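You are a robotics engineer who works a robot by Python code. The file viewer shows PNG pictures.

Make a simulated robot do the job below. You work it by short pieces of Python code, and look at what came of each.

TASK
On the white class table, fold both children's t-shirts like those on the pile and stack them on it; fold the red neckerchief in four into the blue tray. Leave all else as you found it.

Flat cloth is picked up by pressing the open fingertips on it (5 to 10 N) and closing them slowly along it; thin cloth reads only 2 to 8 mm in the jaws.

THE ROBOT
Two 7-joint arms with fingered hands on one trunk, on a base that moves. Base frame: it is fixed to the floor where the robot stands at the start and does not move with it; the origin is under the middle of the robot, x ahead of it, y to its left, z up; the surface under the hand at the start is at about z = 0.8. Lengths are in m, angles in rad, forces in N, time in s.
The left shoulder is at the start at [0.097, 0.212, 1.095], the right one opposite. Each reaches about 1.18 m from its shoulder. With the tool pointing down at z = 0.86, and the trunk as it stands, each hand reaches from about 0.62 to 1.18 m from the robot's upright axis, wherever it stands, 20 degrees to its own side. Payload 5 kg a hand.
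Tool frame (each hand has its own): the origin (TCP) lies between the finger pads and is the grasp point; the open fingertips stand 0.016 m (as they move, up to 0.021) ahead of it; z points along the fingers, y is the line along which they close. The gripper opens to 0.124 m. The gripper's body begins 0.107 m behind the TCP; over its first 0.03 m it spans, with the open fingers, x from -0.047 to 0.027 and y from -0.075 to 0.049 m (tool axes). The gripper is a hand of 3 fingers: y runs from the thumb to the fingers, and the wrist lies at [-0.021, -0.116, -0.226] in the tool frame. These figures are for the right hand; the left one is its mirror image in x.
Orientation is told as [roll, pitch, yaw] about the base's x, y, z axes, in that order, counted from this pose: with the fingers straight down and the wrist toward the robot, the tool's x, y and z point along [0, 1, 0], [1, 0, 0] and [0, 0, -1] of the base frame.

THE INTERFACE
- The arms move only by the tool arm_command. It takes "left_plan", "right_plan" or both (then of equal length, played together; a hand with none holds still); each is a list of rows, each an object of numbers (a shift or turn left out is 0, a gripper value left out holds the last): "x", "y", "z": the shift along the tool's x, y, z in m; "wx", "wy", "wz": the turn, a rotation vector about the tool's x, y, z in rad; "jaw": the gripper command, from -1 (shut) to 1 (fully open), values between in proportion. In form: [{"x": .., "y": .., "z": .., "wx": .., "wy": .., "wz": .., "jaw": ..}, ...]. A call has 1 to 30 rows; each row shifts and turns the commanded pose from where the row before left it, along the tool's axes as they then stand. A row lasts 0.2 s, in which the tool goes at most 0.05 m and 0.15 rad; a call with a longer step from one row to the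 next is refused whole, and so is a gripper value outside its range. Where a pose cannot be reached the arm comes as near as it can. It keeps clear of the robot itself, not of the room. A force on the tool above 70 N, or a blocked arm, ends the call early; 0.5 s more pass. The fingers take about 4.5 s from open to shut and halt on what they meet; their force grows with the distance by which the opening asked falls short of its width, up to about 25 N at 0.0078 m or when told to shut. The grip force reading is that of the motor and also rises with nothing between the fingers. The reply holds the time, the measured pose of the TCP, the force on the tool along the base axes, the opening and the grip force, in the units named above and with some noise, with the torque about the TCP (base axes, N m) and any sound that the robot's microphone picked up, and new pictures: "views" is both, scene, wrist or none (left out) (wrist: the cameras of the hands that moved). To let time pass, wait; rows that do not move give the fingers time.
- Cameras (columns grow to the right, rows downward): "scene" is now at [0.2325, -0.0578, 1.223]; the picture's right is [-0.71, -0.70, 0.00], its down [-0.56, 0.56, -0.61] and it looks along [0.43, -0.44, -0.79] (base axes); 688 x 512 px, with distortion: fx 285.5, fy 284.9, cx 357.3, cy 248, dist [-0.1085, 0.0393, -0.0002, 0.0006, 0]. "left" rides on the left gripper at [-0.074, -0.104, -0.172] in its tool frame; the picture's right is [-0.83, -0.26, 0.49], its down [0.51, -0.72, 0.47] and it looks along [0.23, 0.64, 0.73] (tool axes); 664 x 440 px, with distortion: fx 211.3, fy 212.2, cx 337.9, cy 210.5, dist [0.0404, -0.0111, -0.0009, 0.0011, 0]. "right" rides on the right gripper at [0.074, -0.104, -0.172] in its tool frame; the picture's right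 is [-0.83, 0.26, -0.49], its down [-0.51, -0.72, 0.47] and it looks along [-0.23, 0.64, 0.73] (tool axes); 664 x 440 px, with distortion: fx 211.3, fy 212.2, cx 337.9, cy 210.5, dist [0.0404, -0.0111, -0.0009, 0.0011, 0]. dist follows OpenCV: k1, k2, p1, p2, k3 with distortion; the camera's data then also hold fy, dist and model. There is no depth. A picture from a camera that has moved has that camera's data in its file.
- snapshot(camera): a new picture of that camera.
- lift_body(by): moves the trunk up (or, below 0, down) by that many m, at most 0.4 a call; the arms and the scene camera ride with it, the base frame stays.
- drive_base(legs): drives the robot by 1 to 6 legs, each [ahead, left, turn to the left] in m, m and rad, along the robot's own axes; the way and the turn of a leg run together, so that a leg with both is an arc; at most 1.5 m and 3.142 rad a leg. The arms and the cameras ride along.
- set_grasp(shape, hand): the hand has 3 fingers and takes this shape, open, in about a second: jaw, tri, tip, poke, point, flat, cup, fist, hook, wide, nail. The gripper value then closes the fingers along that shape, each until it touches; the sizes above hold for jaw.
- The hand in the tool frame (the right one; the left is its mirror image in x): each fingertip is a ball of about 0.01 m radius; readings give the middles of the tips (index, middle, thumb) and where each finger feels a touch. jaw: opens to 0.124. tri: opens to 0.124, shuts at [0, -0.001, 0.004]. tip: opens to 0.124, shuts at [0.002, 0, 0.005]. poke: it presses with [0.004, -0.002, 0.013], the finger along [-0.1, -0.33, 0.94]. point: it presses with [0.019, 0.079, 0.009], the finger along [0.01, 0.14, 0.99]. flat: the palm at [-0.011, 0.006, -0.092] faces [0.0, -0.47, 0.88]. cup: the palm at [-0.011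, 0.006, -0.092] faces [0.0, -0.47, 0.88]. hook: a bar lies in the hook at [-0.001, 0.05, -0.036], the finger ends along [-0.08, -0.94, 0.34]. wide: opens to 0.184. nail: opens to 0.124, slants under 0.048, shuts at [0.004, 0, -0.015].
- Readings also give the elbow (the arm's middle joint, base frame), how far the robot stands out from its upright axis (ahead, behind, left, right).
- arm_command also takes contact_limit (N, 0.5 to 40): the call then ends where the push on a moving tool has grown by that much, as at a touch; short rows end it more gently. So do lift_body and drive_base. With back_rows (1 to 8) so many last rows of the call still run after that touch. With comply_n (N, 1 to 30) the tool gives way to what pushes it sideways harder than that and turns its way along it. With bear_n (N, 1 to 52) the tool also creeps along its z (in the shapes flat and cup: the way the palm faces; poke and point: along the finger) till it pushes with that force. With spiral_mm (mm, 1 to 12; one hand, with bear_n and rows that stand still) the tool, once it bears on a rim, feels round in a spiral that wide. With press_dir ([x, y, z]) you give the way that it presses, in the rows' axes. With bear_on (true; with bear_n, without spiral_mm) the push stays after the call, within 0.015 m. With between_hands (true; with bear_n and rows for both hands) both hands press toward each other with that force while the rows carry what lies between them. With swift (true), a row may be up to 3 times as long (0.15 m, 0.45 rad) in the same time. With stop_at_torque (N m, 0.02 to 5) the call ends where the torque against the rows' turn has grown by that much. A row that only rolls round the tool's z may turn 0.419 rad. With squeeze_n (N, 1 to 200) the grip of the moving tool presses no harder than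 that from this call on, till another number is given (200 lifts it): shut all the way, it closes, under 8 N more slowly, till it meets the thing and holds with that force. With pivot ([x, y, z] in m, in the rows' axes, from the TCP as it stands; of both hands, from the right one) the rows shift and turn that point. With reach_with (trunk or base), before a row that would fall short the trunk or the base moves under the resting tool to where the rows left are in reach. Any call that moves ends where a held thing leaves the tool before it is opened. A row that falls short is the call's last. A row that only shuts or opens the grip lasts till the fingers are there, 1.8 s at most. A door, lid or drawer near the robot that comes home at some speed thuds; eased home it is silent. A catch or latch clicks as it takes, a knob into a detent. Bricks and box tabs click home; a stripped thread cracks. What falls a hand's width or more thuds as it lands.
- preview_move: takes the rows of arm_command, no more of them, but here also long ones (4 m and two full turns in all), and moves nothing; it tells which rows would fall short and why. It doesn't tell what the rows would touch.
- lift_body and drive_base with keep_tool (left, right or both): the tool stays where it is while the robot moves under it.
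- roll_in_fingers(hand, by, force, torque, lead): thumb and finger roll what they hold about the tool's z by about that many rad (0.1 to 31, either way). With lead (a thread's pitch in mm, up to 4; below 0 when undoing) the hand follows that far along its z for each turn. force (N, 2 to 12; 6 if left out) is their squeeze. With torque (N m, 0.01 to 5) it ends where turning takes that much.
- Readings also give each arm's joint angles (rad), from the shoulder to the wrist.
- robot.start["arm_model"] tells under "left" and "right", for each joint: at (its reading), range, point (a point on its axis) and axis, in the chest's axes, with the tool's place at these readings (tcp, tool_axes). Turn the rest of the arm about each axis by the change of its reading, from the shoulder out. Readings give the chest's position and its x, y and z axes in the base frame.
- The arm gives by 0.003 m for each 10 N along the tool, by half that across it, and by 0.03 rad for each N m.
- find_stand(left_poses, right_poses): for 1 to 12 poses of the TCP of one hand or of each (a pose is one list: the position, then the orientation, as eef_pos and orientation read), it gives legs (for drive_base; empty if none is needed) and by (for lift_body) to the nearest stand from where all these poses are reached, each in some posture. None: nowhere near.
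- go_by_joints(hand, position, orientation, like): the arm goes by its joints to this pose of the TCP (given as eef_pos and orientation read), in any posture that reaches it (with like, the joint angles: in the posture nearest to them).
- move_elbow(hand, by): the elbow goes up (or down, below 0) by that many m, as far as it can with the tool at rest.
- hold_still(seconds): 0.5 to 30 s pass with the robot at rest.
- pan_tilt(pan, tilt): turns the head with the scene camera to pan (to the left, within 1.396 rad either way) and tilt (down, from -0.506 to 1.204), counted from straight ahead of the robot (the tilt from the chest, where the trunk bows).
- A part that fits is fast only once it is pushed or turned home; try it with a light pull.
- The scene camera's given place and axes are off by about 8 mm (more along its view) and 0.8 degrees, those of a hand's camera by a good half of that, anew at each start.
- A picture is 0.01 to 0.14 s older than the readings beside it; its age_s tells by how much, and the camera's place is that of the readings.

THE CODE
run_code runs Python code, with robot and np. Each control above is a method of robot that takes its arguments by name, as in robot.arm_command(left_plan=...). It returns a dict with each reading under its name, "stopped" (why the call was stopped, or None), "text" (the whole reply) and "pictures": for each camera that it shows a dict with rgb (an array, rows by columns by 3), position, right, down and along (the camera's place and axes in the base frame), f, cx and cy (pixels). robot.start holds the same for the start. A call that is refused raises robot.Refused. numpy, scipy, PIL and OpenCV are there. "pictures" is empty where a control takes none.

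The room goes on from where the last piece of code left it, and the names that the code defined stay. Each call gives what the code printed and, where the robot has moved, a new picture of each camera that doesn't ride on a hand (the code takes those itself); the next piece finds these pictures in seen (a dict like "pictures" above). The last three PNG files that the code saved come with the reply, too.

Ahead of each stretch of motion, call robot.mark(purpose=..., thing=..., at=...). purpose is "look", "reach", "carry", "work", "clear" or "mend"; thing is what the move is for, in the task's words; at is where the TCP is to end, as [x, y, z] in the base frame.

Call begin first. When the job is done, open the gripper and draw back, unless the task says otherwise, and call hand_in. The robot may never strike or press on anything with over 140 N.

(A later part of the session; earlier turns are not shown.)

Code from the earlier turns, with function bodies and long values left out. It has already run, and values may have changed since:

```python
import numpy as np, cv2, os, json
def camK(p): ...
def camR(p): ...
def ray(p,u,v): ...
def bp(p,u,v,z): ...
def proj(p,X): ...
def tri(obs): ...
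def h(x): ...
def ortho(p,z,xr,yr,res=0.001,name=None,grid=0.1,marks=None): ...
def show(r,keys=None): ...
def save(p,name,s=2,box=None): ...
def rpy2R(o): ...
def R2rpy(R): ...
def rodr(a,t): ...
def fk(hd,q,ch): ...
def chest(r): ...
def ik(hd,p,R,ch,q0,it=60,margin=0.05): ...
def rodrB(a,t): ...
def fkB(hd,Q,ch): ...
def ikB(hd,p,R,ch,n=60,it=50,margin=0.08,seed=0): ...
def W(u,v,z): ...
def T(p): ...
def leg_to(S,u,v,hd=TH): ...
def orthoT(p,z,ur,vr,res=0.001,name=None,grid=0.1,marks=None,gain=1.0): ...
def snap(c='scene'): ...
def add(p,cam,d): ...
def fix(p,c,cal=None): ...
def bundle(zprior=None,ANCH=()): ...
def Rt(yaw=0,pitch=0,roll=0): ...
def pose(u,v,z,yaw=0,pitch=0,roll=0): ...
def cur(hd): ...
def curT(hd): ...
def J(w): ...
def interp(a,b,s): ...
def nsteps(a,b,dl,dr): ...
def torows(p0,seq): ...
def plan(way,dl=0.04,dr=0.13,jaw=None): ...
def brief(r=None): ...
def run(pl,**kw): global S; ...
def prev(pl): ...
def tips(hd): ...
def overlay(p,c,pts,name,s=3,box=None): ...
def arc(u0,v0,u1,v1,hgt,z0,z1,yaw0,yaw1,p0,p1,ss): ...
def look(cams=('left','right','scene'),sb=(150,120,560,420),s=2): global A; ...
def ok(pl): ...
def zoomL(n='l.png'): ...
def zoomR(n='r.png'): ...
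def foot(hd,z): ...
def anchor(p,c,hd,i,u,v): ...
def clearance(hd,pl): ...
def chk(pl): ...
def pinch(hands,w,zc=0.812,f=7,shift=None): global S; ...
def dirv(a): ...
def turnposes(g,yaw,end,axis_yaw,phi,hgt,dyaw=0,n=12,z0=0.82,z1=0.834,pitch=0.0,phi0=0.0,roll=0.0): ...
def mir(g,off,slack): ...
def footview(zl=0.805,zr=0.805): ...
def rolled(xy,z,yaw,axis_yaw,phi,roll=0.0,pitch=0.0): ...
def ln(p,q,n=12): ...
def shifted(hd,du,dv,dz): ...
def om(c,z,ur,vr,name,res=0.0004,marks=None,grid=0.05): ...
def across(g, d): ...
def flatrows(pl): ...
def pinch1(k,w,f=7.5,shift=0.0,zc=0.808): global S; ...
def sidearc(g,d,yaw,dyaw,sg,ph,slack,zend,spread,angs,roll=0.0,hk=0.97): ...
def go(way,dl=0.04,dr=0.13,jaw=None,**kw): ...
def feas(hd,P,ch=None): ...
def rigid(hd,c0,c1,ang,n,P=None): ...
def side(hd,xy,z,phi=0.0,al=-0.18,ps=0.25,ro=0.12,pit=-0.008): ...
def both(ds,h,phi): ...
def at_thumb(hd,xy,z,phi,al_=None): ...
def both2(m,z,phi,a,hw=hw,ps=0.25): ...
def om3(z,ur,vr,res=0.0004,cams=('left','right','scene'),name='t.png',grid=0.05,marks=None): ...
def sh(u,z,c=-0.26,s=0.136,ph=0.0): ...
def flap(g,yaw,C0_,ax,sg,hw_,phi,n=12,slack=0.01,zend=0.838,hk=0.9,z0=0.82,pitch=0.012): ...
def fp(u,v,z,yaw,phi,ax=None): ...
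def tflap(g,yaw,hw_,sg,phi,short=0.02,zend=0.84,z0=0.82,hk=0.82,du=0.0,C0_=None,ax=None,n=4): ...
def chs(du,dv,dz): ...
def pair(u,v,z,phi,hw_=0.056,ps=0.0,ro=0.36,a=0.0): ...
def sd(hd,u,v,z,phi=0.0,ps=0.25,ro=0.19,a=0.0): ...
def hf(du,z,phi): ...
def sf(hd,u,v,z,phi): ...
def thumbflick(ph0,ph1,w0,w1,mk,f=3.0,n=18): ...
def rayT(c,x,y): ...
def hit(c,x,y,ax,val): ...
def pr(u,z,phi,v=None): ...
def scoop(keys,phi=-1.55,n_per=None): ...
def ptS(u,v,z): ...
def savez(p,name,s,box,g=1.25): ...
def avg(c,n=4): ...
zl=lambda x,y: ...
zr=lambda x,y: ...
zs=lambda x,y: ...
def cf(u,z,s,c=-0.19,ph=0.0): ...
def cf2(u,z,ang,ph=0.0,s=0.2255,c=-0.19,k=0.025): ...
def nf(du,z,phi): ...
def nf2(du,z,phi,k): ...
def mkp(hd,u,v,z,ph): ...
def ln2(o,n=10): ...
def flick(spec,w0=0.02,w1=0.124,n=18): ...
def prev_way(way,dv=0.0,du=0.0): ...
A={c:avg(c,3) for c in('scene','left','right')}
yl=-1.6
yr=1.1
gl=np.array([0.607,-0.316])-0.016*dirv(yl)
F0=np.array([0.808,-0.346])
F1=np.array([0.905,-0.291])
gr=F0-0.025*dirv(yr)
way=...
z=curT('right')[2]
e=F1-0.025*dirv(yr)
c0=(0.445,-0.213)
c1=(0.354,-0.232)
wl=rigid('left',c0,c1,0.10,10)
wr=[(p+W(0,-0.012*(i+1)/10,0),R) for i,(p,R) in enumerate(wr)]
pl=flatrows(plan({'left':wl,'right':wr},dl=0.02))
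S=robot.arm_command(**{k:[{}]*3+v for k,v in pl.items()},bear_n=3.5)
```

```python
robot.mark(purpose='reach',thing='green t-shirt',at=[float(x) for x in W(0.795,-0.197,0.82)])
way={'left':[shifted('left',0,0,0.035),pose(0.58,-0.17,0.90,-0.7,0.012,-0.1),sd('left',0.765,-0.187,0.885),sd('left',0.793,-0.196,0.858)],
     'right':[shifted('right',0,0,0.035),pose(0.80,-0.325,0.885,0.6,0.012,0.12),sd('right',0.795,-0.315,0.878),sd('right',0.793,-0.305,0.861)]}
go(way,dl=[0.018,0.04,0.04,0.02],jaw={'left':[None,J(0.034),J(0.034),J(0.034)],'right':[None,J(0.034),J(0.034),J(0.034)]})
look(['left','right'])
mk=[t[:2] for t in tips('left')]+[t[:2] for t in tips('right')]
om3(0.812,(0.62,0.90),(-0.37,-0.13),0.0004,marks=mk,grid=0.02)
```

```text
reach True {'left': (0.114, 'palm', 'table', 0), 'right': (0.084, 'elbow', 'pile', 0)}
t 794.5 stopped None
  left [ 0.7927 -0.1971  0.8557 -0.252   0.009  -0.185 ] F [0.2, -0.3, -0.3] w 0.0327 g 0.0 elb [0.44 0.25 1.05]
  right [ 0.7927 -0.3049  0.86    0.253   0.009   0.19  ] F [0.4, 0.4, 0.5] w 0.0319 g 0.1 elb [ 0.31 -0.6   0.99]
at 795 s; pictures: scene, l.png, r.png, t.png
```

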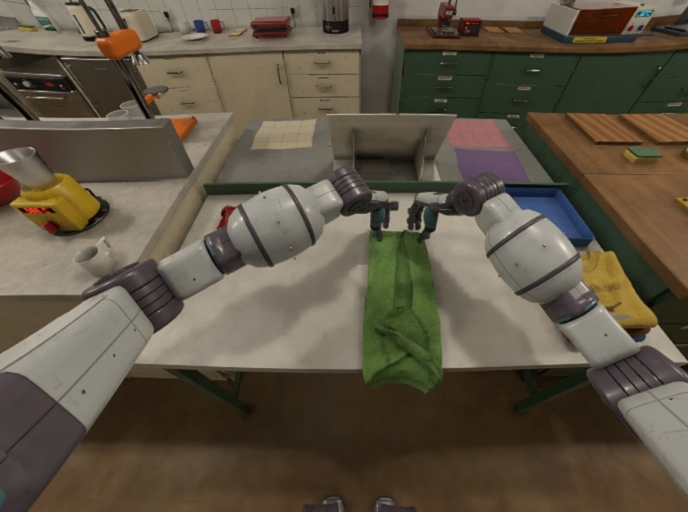

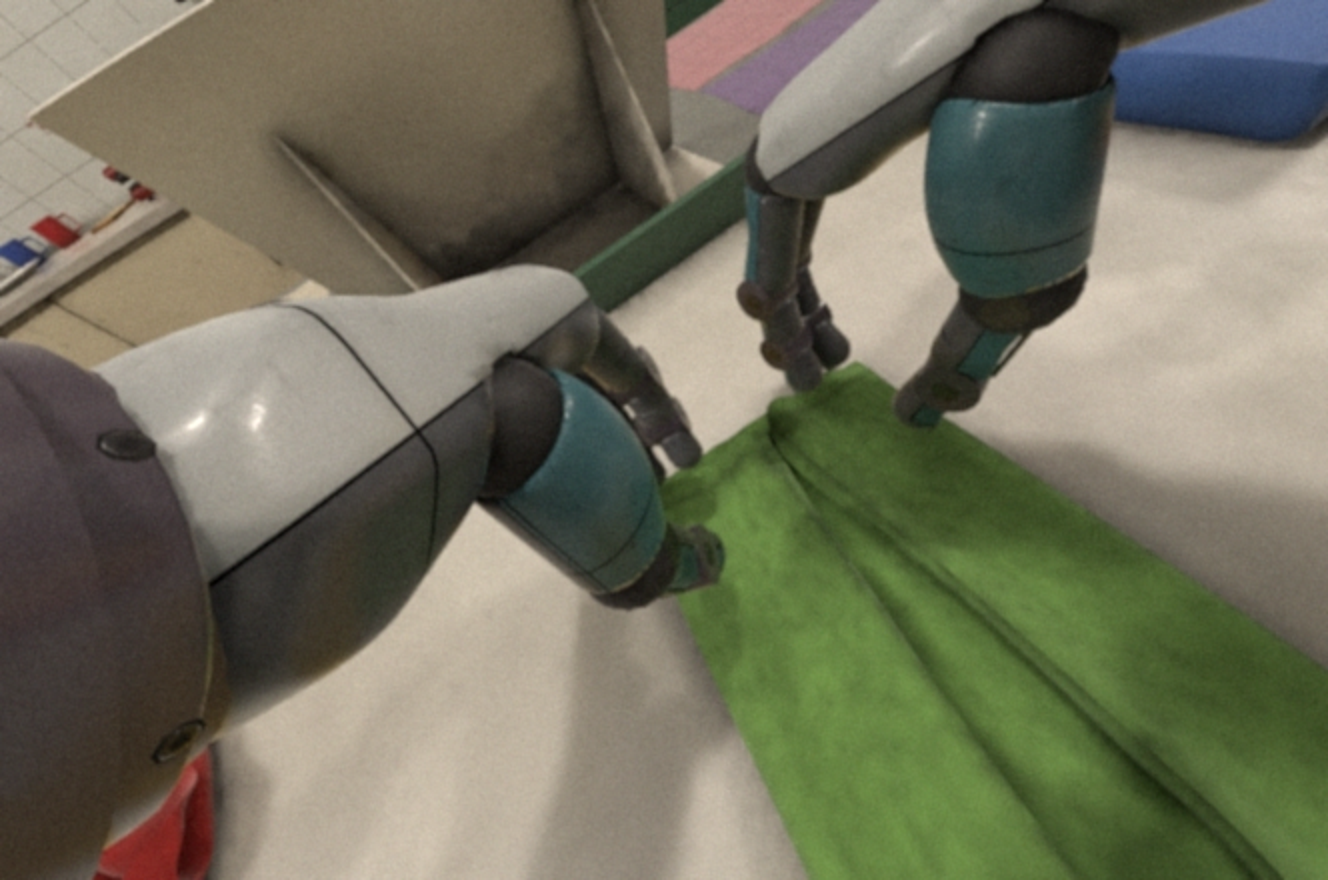

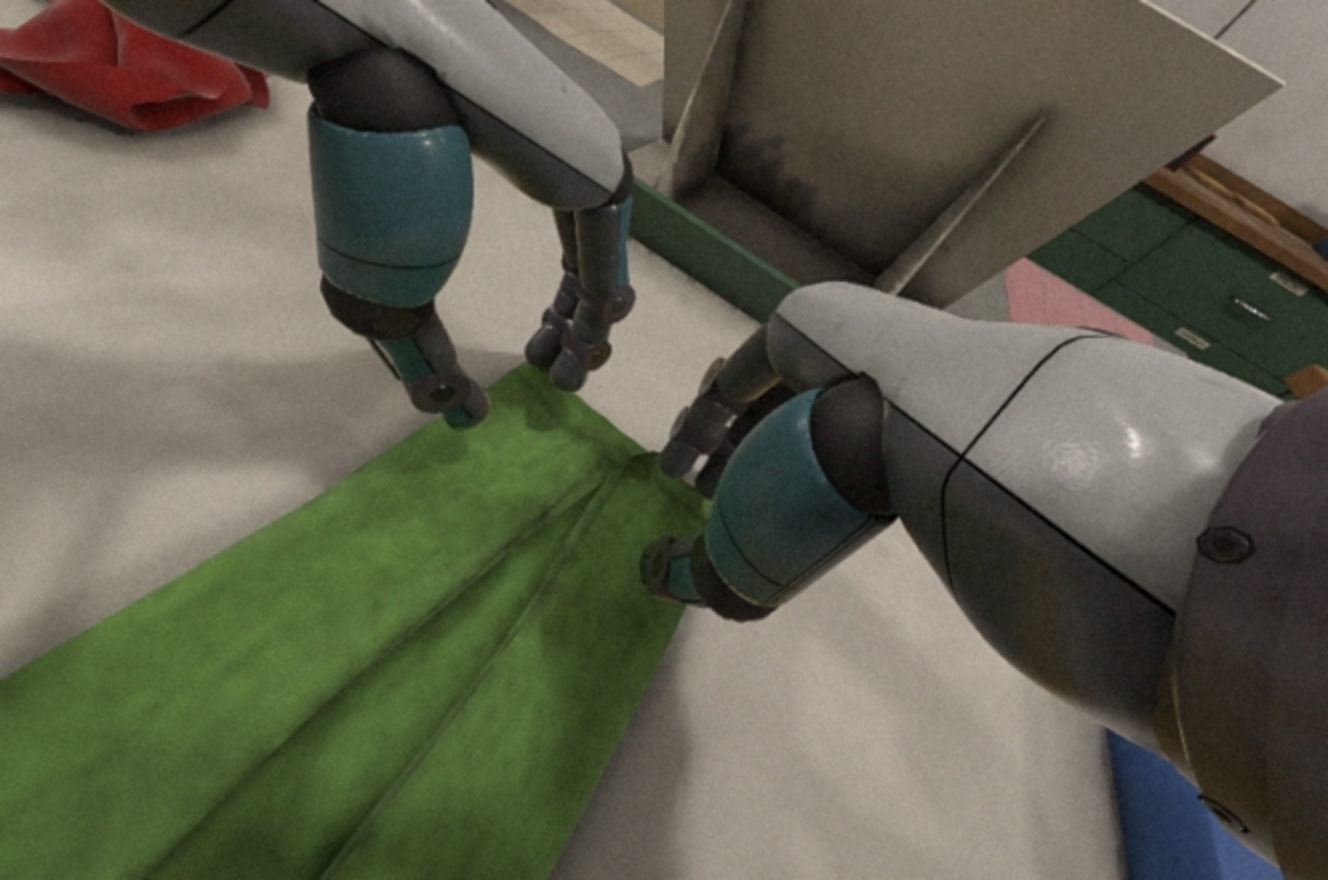

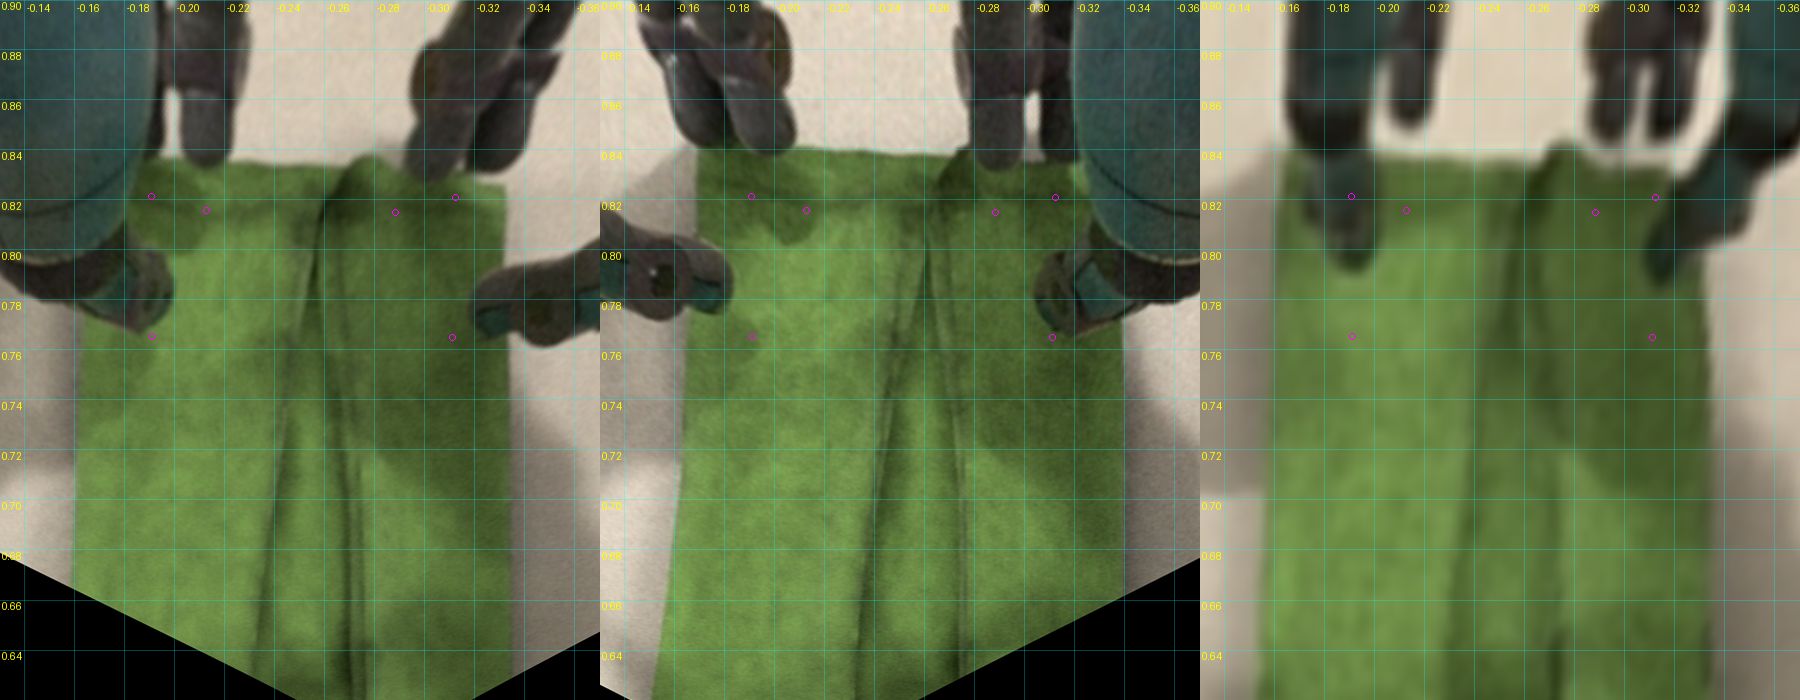

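```python
go({'left':[sd('left',0.793,-0.196,0.833)],'right':[sd('right',0.786,-0.305,0.836)]},dl=0.012)
pinch(['left','right'],0.034,zc=0.812,f=7.5,shift={'left':-0.014,'right':-0.014})
robot.mark(purpose='work',thing='green t-shirt',at=[float(x) for x in W(0.43,-0.17,0.85)])
gl=curT('left')[:2]; gr=curT('right')[:2]
go({'left':[sd('left',gl[0]-0.008,gl[1]+0.002,0.84,-0.05),sd('left',gl[0]-0.035,gl[1]+0.008,0.868,-0.1)],'right':[sd('right',gr[0]-0.008,gr[1]-0.002,0.843,-0.05),sd('right',gr[0]-0.035,gr[1]-0.007,0.871,-0.1)]},dl=0.012)
look(['left','right'])
save(A['scene'],'a.png',5,(320,190,480,410))
```

```text
reach True {'left': (0.109, 'palm', 'table', 2), 'right': (0.093, 'elbow', 'pile', 0)}
t 796.3 stopped None
  left [ 0.7938 -0.196   0.8332 -0.252   0.009  -0.185 ] F [0.2, 0.1, -0.1] w 0.0327 g 0.0 elb [0.43 0.25 1.04]
  right [ 0.7863 -0.305   0.8367  0.253   0.      0.188 ] F [0.4, 0.3, 0.3] w 0.0319 g 0.0 elb [ 0.3  -0.6   0.98]
t 797.9 stopped stopped in row 6 (right hand): the force on the tool changed by as much as was asked; the commanded pose now lies on the row's line, as far along as the tool got
  left [ 0.7929 -0.196   0.8215 -0.252   0.009  -0.185 ] F [0.5, -0.1, 0.2] w 0.0342 g 0.0 elb [0.43 0.24 1.04]
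  right [ 0.7863 -0.3045  0.8247  0.253  -0.002   0.187 ] F [0.1, -0.1, 2.6] w 0.0331 g 0.2 elb [ 0.3  -0.6   0.98]
t 801.2 stopped None
  left [ 0.7795 -0.1946  0.819  -0.253   0.     -0.187 ] F [0.3, -1.4, 7.9] w 0.0 g 25.4 elb [0.42 0.25 1.03]
  right [ 0.7722 -0.3064  0.8241  0.253  -0.003   0.189 ] F [1.2, 1.8, 7.7] w 0.0 g 24.8 elb [ 0.29 -0.6   0.98]
reach True {'left': (0.105, 'palm', 'table', 0), 'right': (0.101, 'fore', 'pile', 0)}
t 802.9 stopped None
  left [ 0.7441 -0.186   0.8639 -0.25   -0.086  -0.171 ] F [-0.1, -1.3, -0.7] w 0.0 g 24.8 elb [0.4  0.28 1.03]
  right [ 0.7375 -0.3135  0.8671  0.246  -0.087   0.17  ] F [0.9, 1.7, 0.4] w 0.0 g 25.0 elb [ 0.26 -0.63  0.98]
at 803 s; pictures: scene, l.png, r.png, a.png
```

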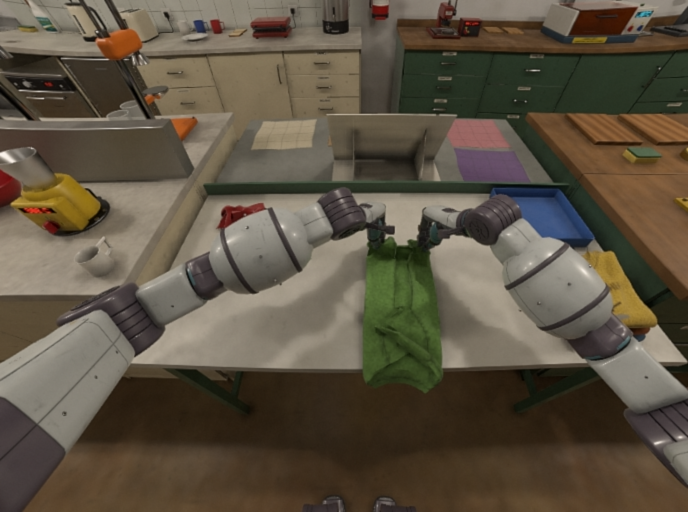

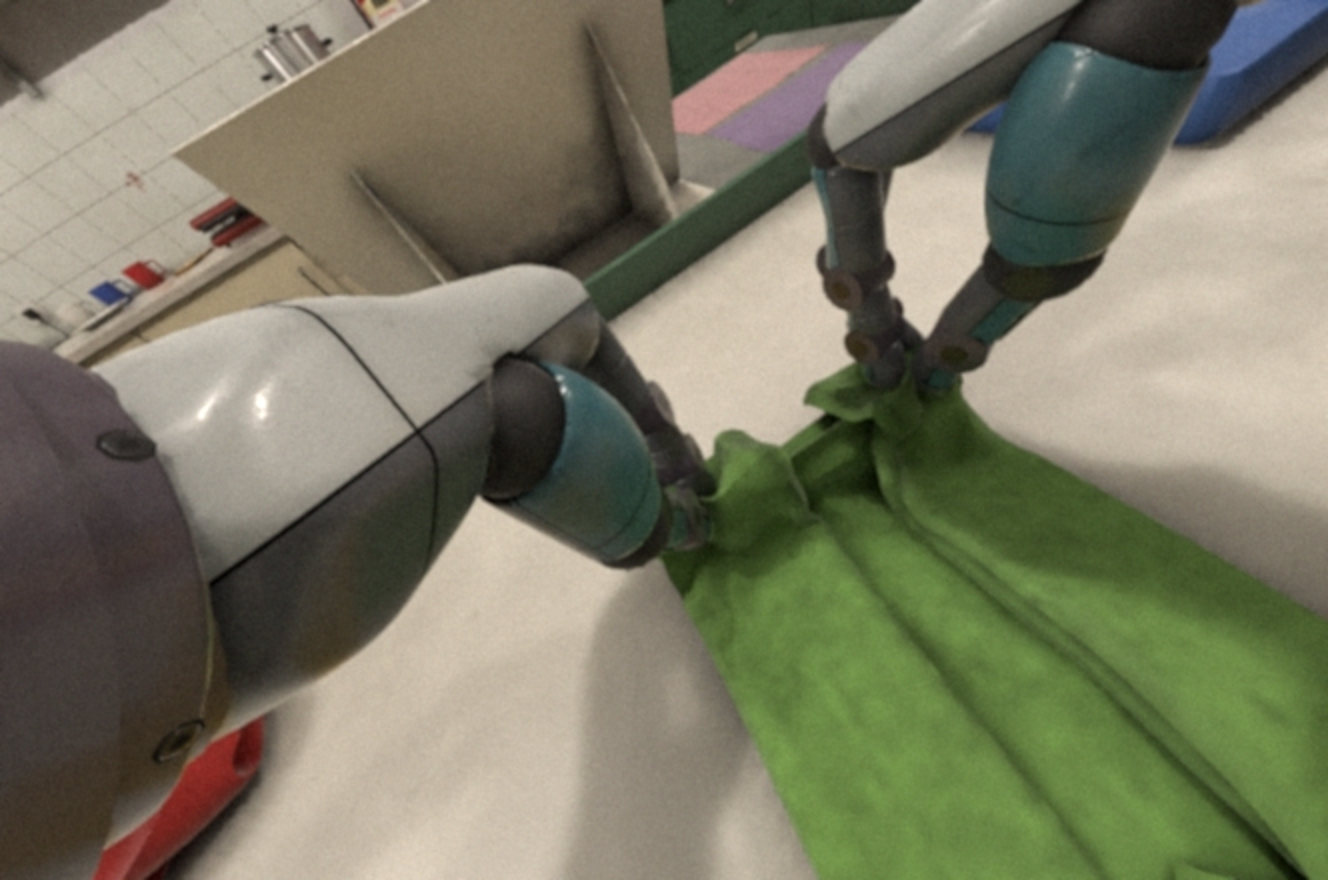

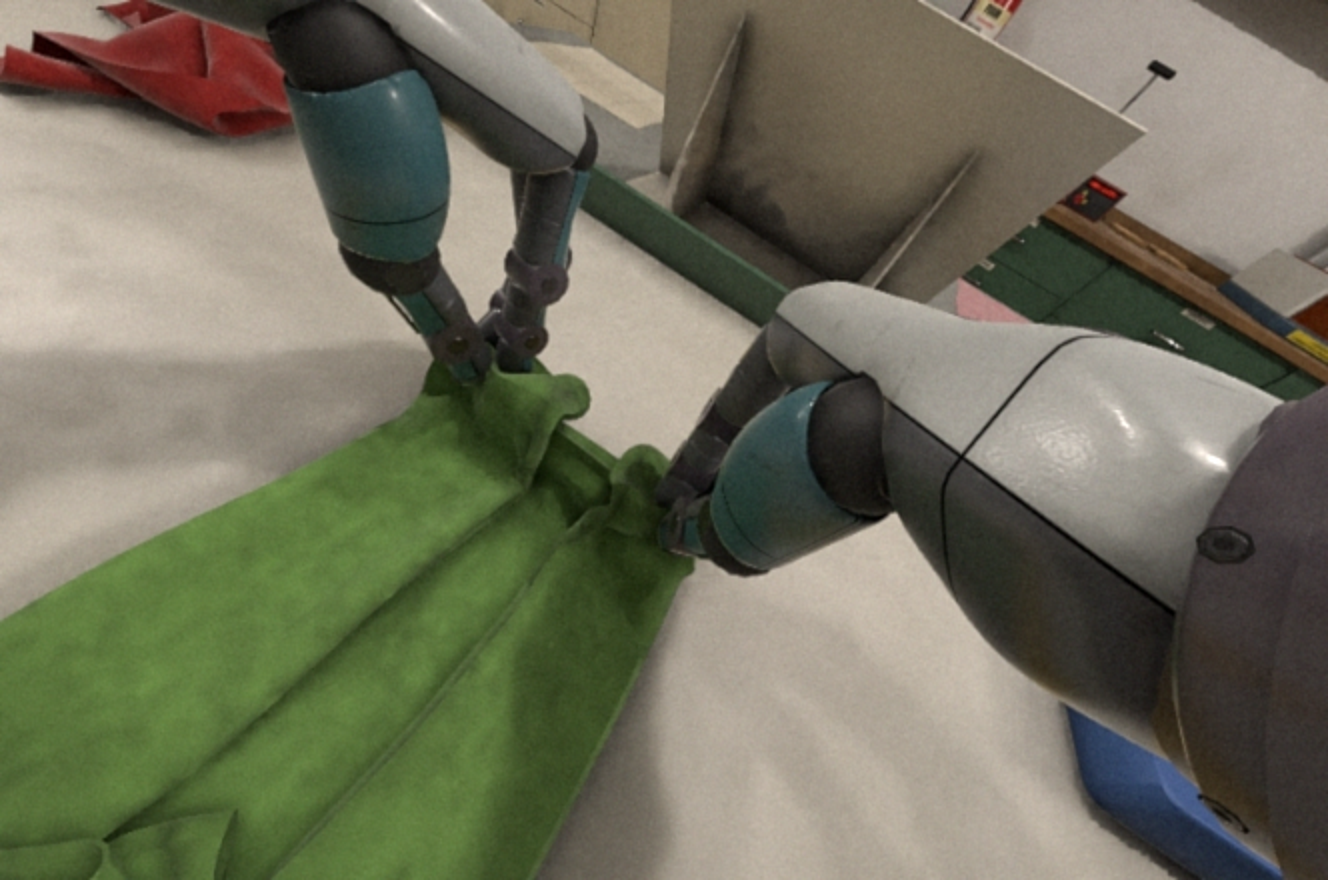

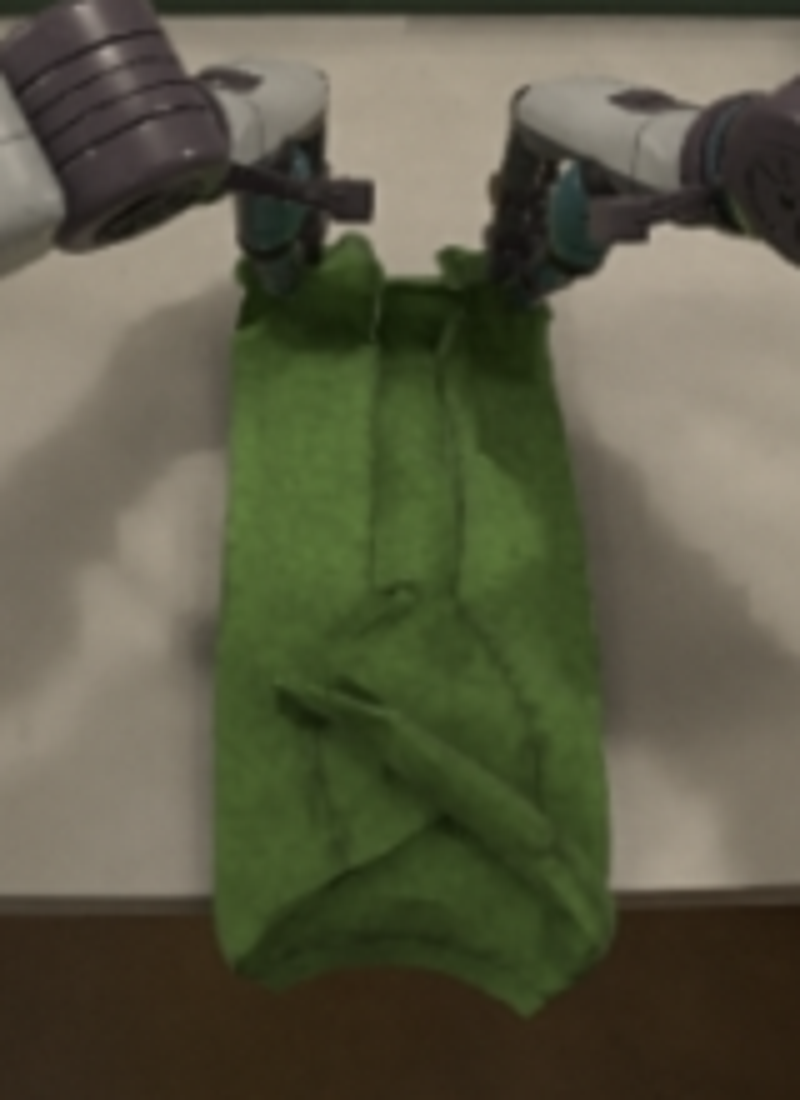

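```python
lg=leg_to(S,-0.155,-0.24); print(lg)
S=robot.drive_base(legs=[lg],keep_tool='both'); brief(); print(T(np.r_[S['robot x, y, heading'][:2],0]))
assert not S['stopped']
gl=curT('left')[:2]; gr=curT('right')[:2]
def hf(du,z,phi):
    s=min(1,-du/0.25)
    return sd('left',gl[0]+du,gl[1]+0.012*s-0.001,z,phi),sd('right',gr[0]+du+0.002*s,gr[1]+0.012*s+0.001,z+0.003,phi)
P=[hf(-0.053,0.92,-0.2),hf(-0.105,0.963,-0.3),hf(-0.147,0.973,-0.4),hf(-0.194,0.957,-0.5),hf(-0.246,0.914,-0.55),hf(-0.282,0.879,-0.55)]
go({'left':[p[0] for p in P],'right':[p[1] for p in P]},dl=0.025,dr=0.1)
look(['left','right'])
om3(0.815,(0.32,0.70),(-0.38,-0.10),0.0005)
```

```text
[-0.18146111701874384, -0.1065360107638719, 0.0050000000000000044]
t 808.6 stopped None
  left [ 0.7448 -0.1876  0.8632 -0.248  -0.093  -0.167 ] F [-0.2, -1.5, -0.3] w 0.0 g 25.2 elb [0.27 0.16 1.09]
  right [ 0.737  -0.3153  0.8667  0.247  -0.086   0.171 ] F [1.1, 1.5, 0.6] w 0.0 g 24.9 elb [ 0.23 -0.59  1.  ]
[-0.15054177 -0.2442533   0.        ]
reach True {'left': (0.13, 'palm', 'table', 16), 'right': (0.121, 'fore', 'pile', 0)}
t 813.0 stopped None
  left [ 0.4627 -0.1767  0.8788 -0.287  -0.524  -0.044 ] F [0.1, -0.7, -0.2] w 0.0 g 25.8 elb [0.05 0.3  1.01]
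  right [ 0.4574 -0.302   0.8816  0.291  -0.529   0.04  ] F [1.0, 1.0, 0.0] w 0.0 g 25.1 elb [-0.05 -0.69  0.91]
at 813 s; pictures: scene, l.png, r.png, t.png
```

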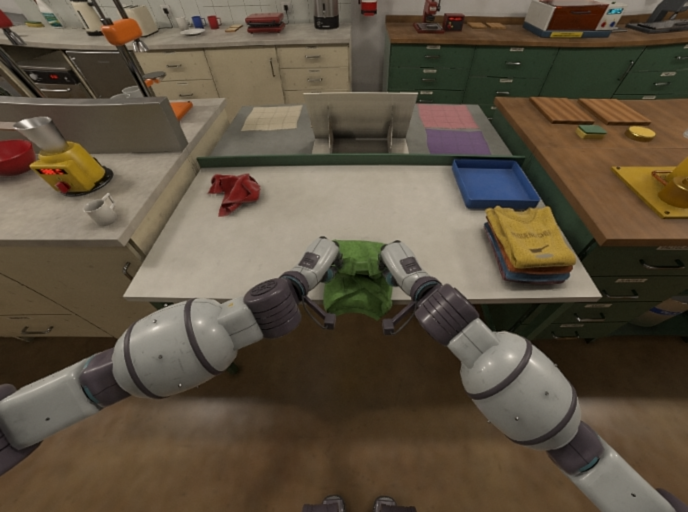

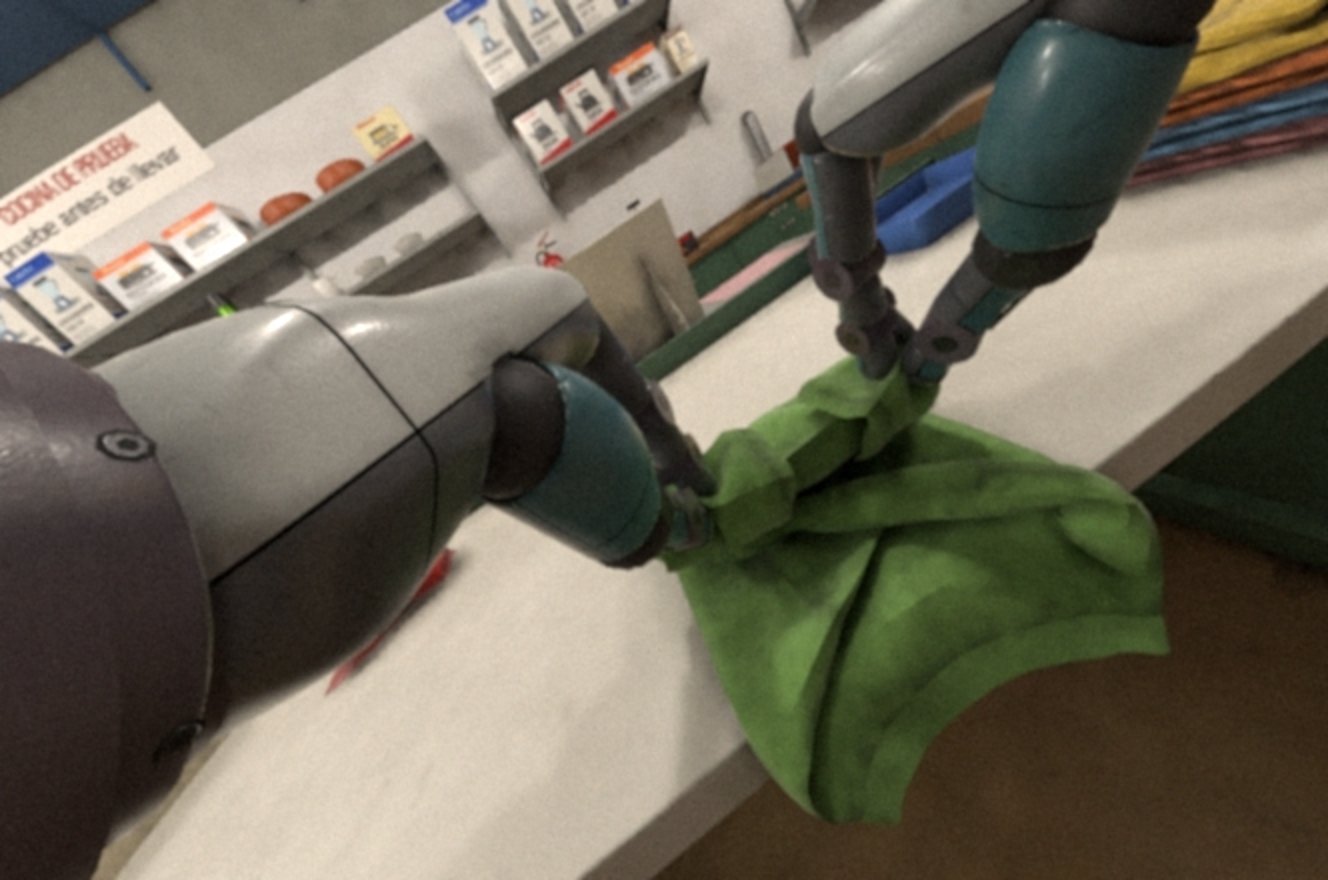

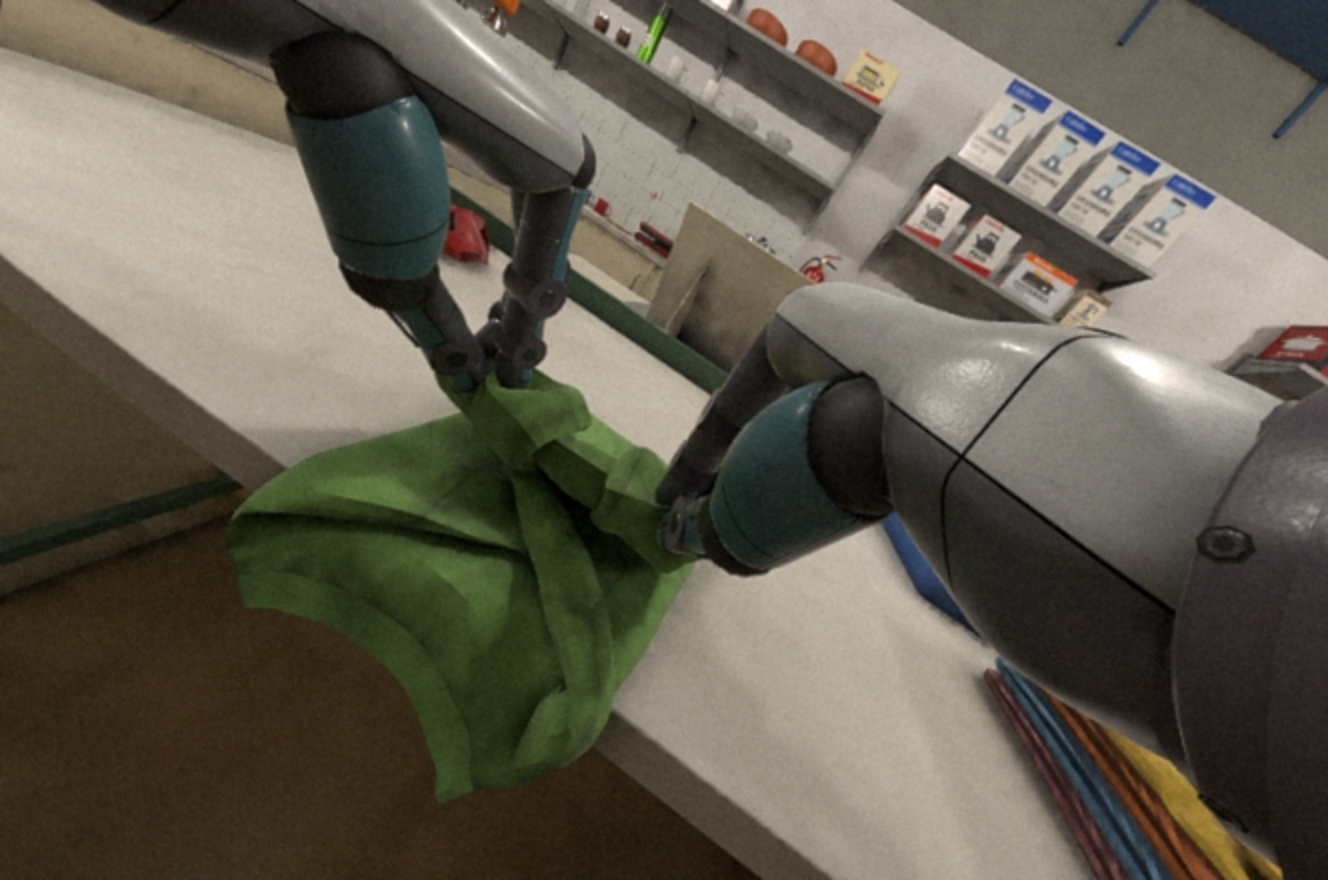

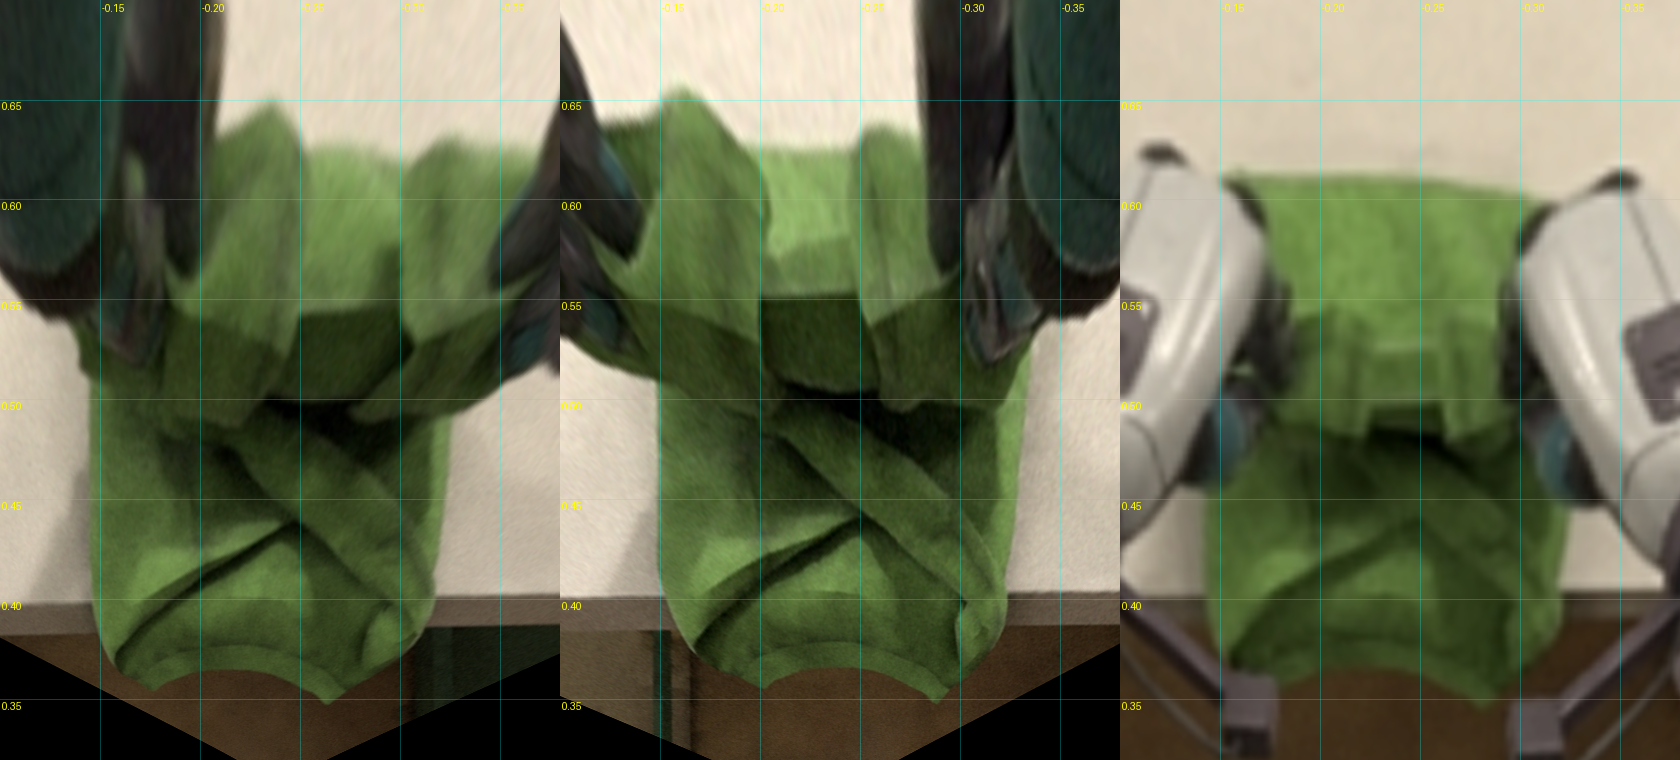

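```python
def hf(du,z,phi): return sd('left',gl[0]+du-0.002,gl[1]+0.012,z,phi),sd('right',gr[0]+du+0.004,gr[1]+0.014,z+0.003,phi)
P=[hf(-0.303,0.858,-0.55),hf(-0.315,0.846,-0.55)]
go({'left':[p[0] for p in P],'right':[p[1] for p in P]},dl=0.014,dr=0.1)
robot.mark(purpose='clear',thing='green t-shirt',at=[float(x) for x in hf(-0.30,0.888,-0.2)[0][0]])
S=robot.arm_command(left_plan=[{'jaw':J(0.036)}]*2,right_plan=[{'jaw':J(0.036)}]*2); brief()
assert min(S['left_gripper_width'],S['right_gripper_width'])>0.03
P=[hf(-0.321,0.868,-0.45),hf(-0.301,0.888,-0.2)]
go({'left':[p[0] for p in P],'right':[p[1] for p in P]},dl=0.016,dr=0.12)
look(['left','right'])
om3(0.825,(0.32,0.64),(-0.38,-0.10),0.0005)
```

```text
reach True {'left': (0.104, 'palm', 'table', 4), 'right': (0.108, 'palm', 'table', 4)}
t 814.6 stopped None
  left [ 0.428  -0.1753  0.8459 -0.287  -0.532  -0.042 ] F [0.4, -1.4, 0.1] w 0.0 g 24.9 elb [0.02 0.3  1.  ]
  right [ 0.4249 -0.3013  0.8496  0.291  -0.529   0.038 ] F [1.3, 0.6, 0.2] w 0.0 g 24.6 elb [-0.09 -0.69  0.9 ]
t 816.1 stopped None
  left [ 0.4278 -0.1756  0.8462 -0.289  -0.531  -0.042 ] F [0.4, -0.5, 0.1] w 0.0376 g 0.0 elb [0.02 0.3  1.  ]
  right [ 0.4251 -0.3013  0.8496  0.291  -0.529   0.04  ] F [0.8, 0.0, 0.3] w 0.0372 g 0.0 elb [-0.09 -0.69  0.9 ]
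reach True {'left': (0.118, 'palm', 'table', 0), 'right': (0.122, 'palm', 'table', 0)}
t 818.2 stopped None
  left [ 0.4419 -0.1755  0.8882 -0.255  -0.187  -0.134 ] F [0.7, 0.0, -0.4] w 0.0372 g 0.0 elb [0.1  0.31 1.05]
  right [ 0.4409 -0.301   0.8913  0.251  -0.187   0.141 ] F [0.7, 0.4, 0.4] w 0.0372 g 0.0 elb [ 0.02 -0.69  0.92]
at 818 s; pictures: scene, l.png, r.png, t.png
```

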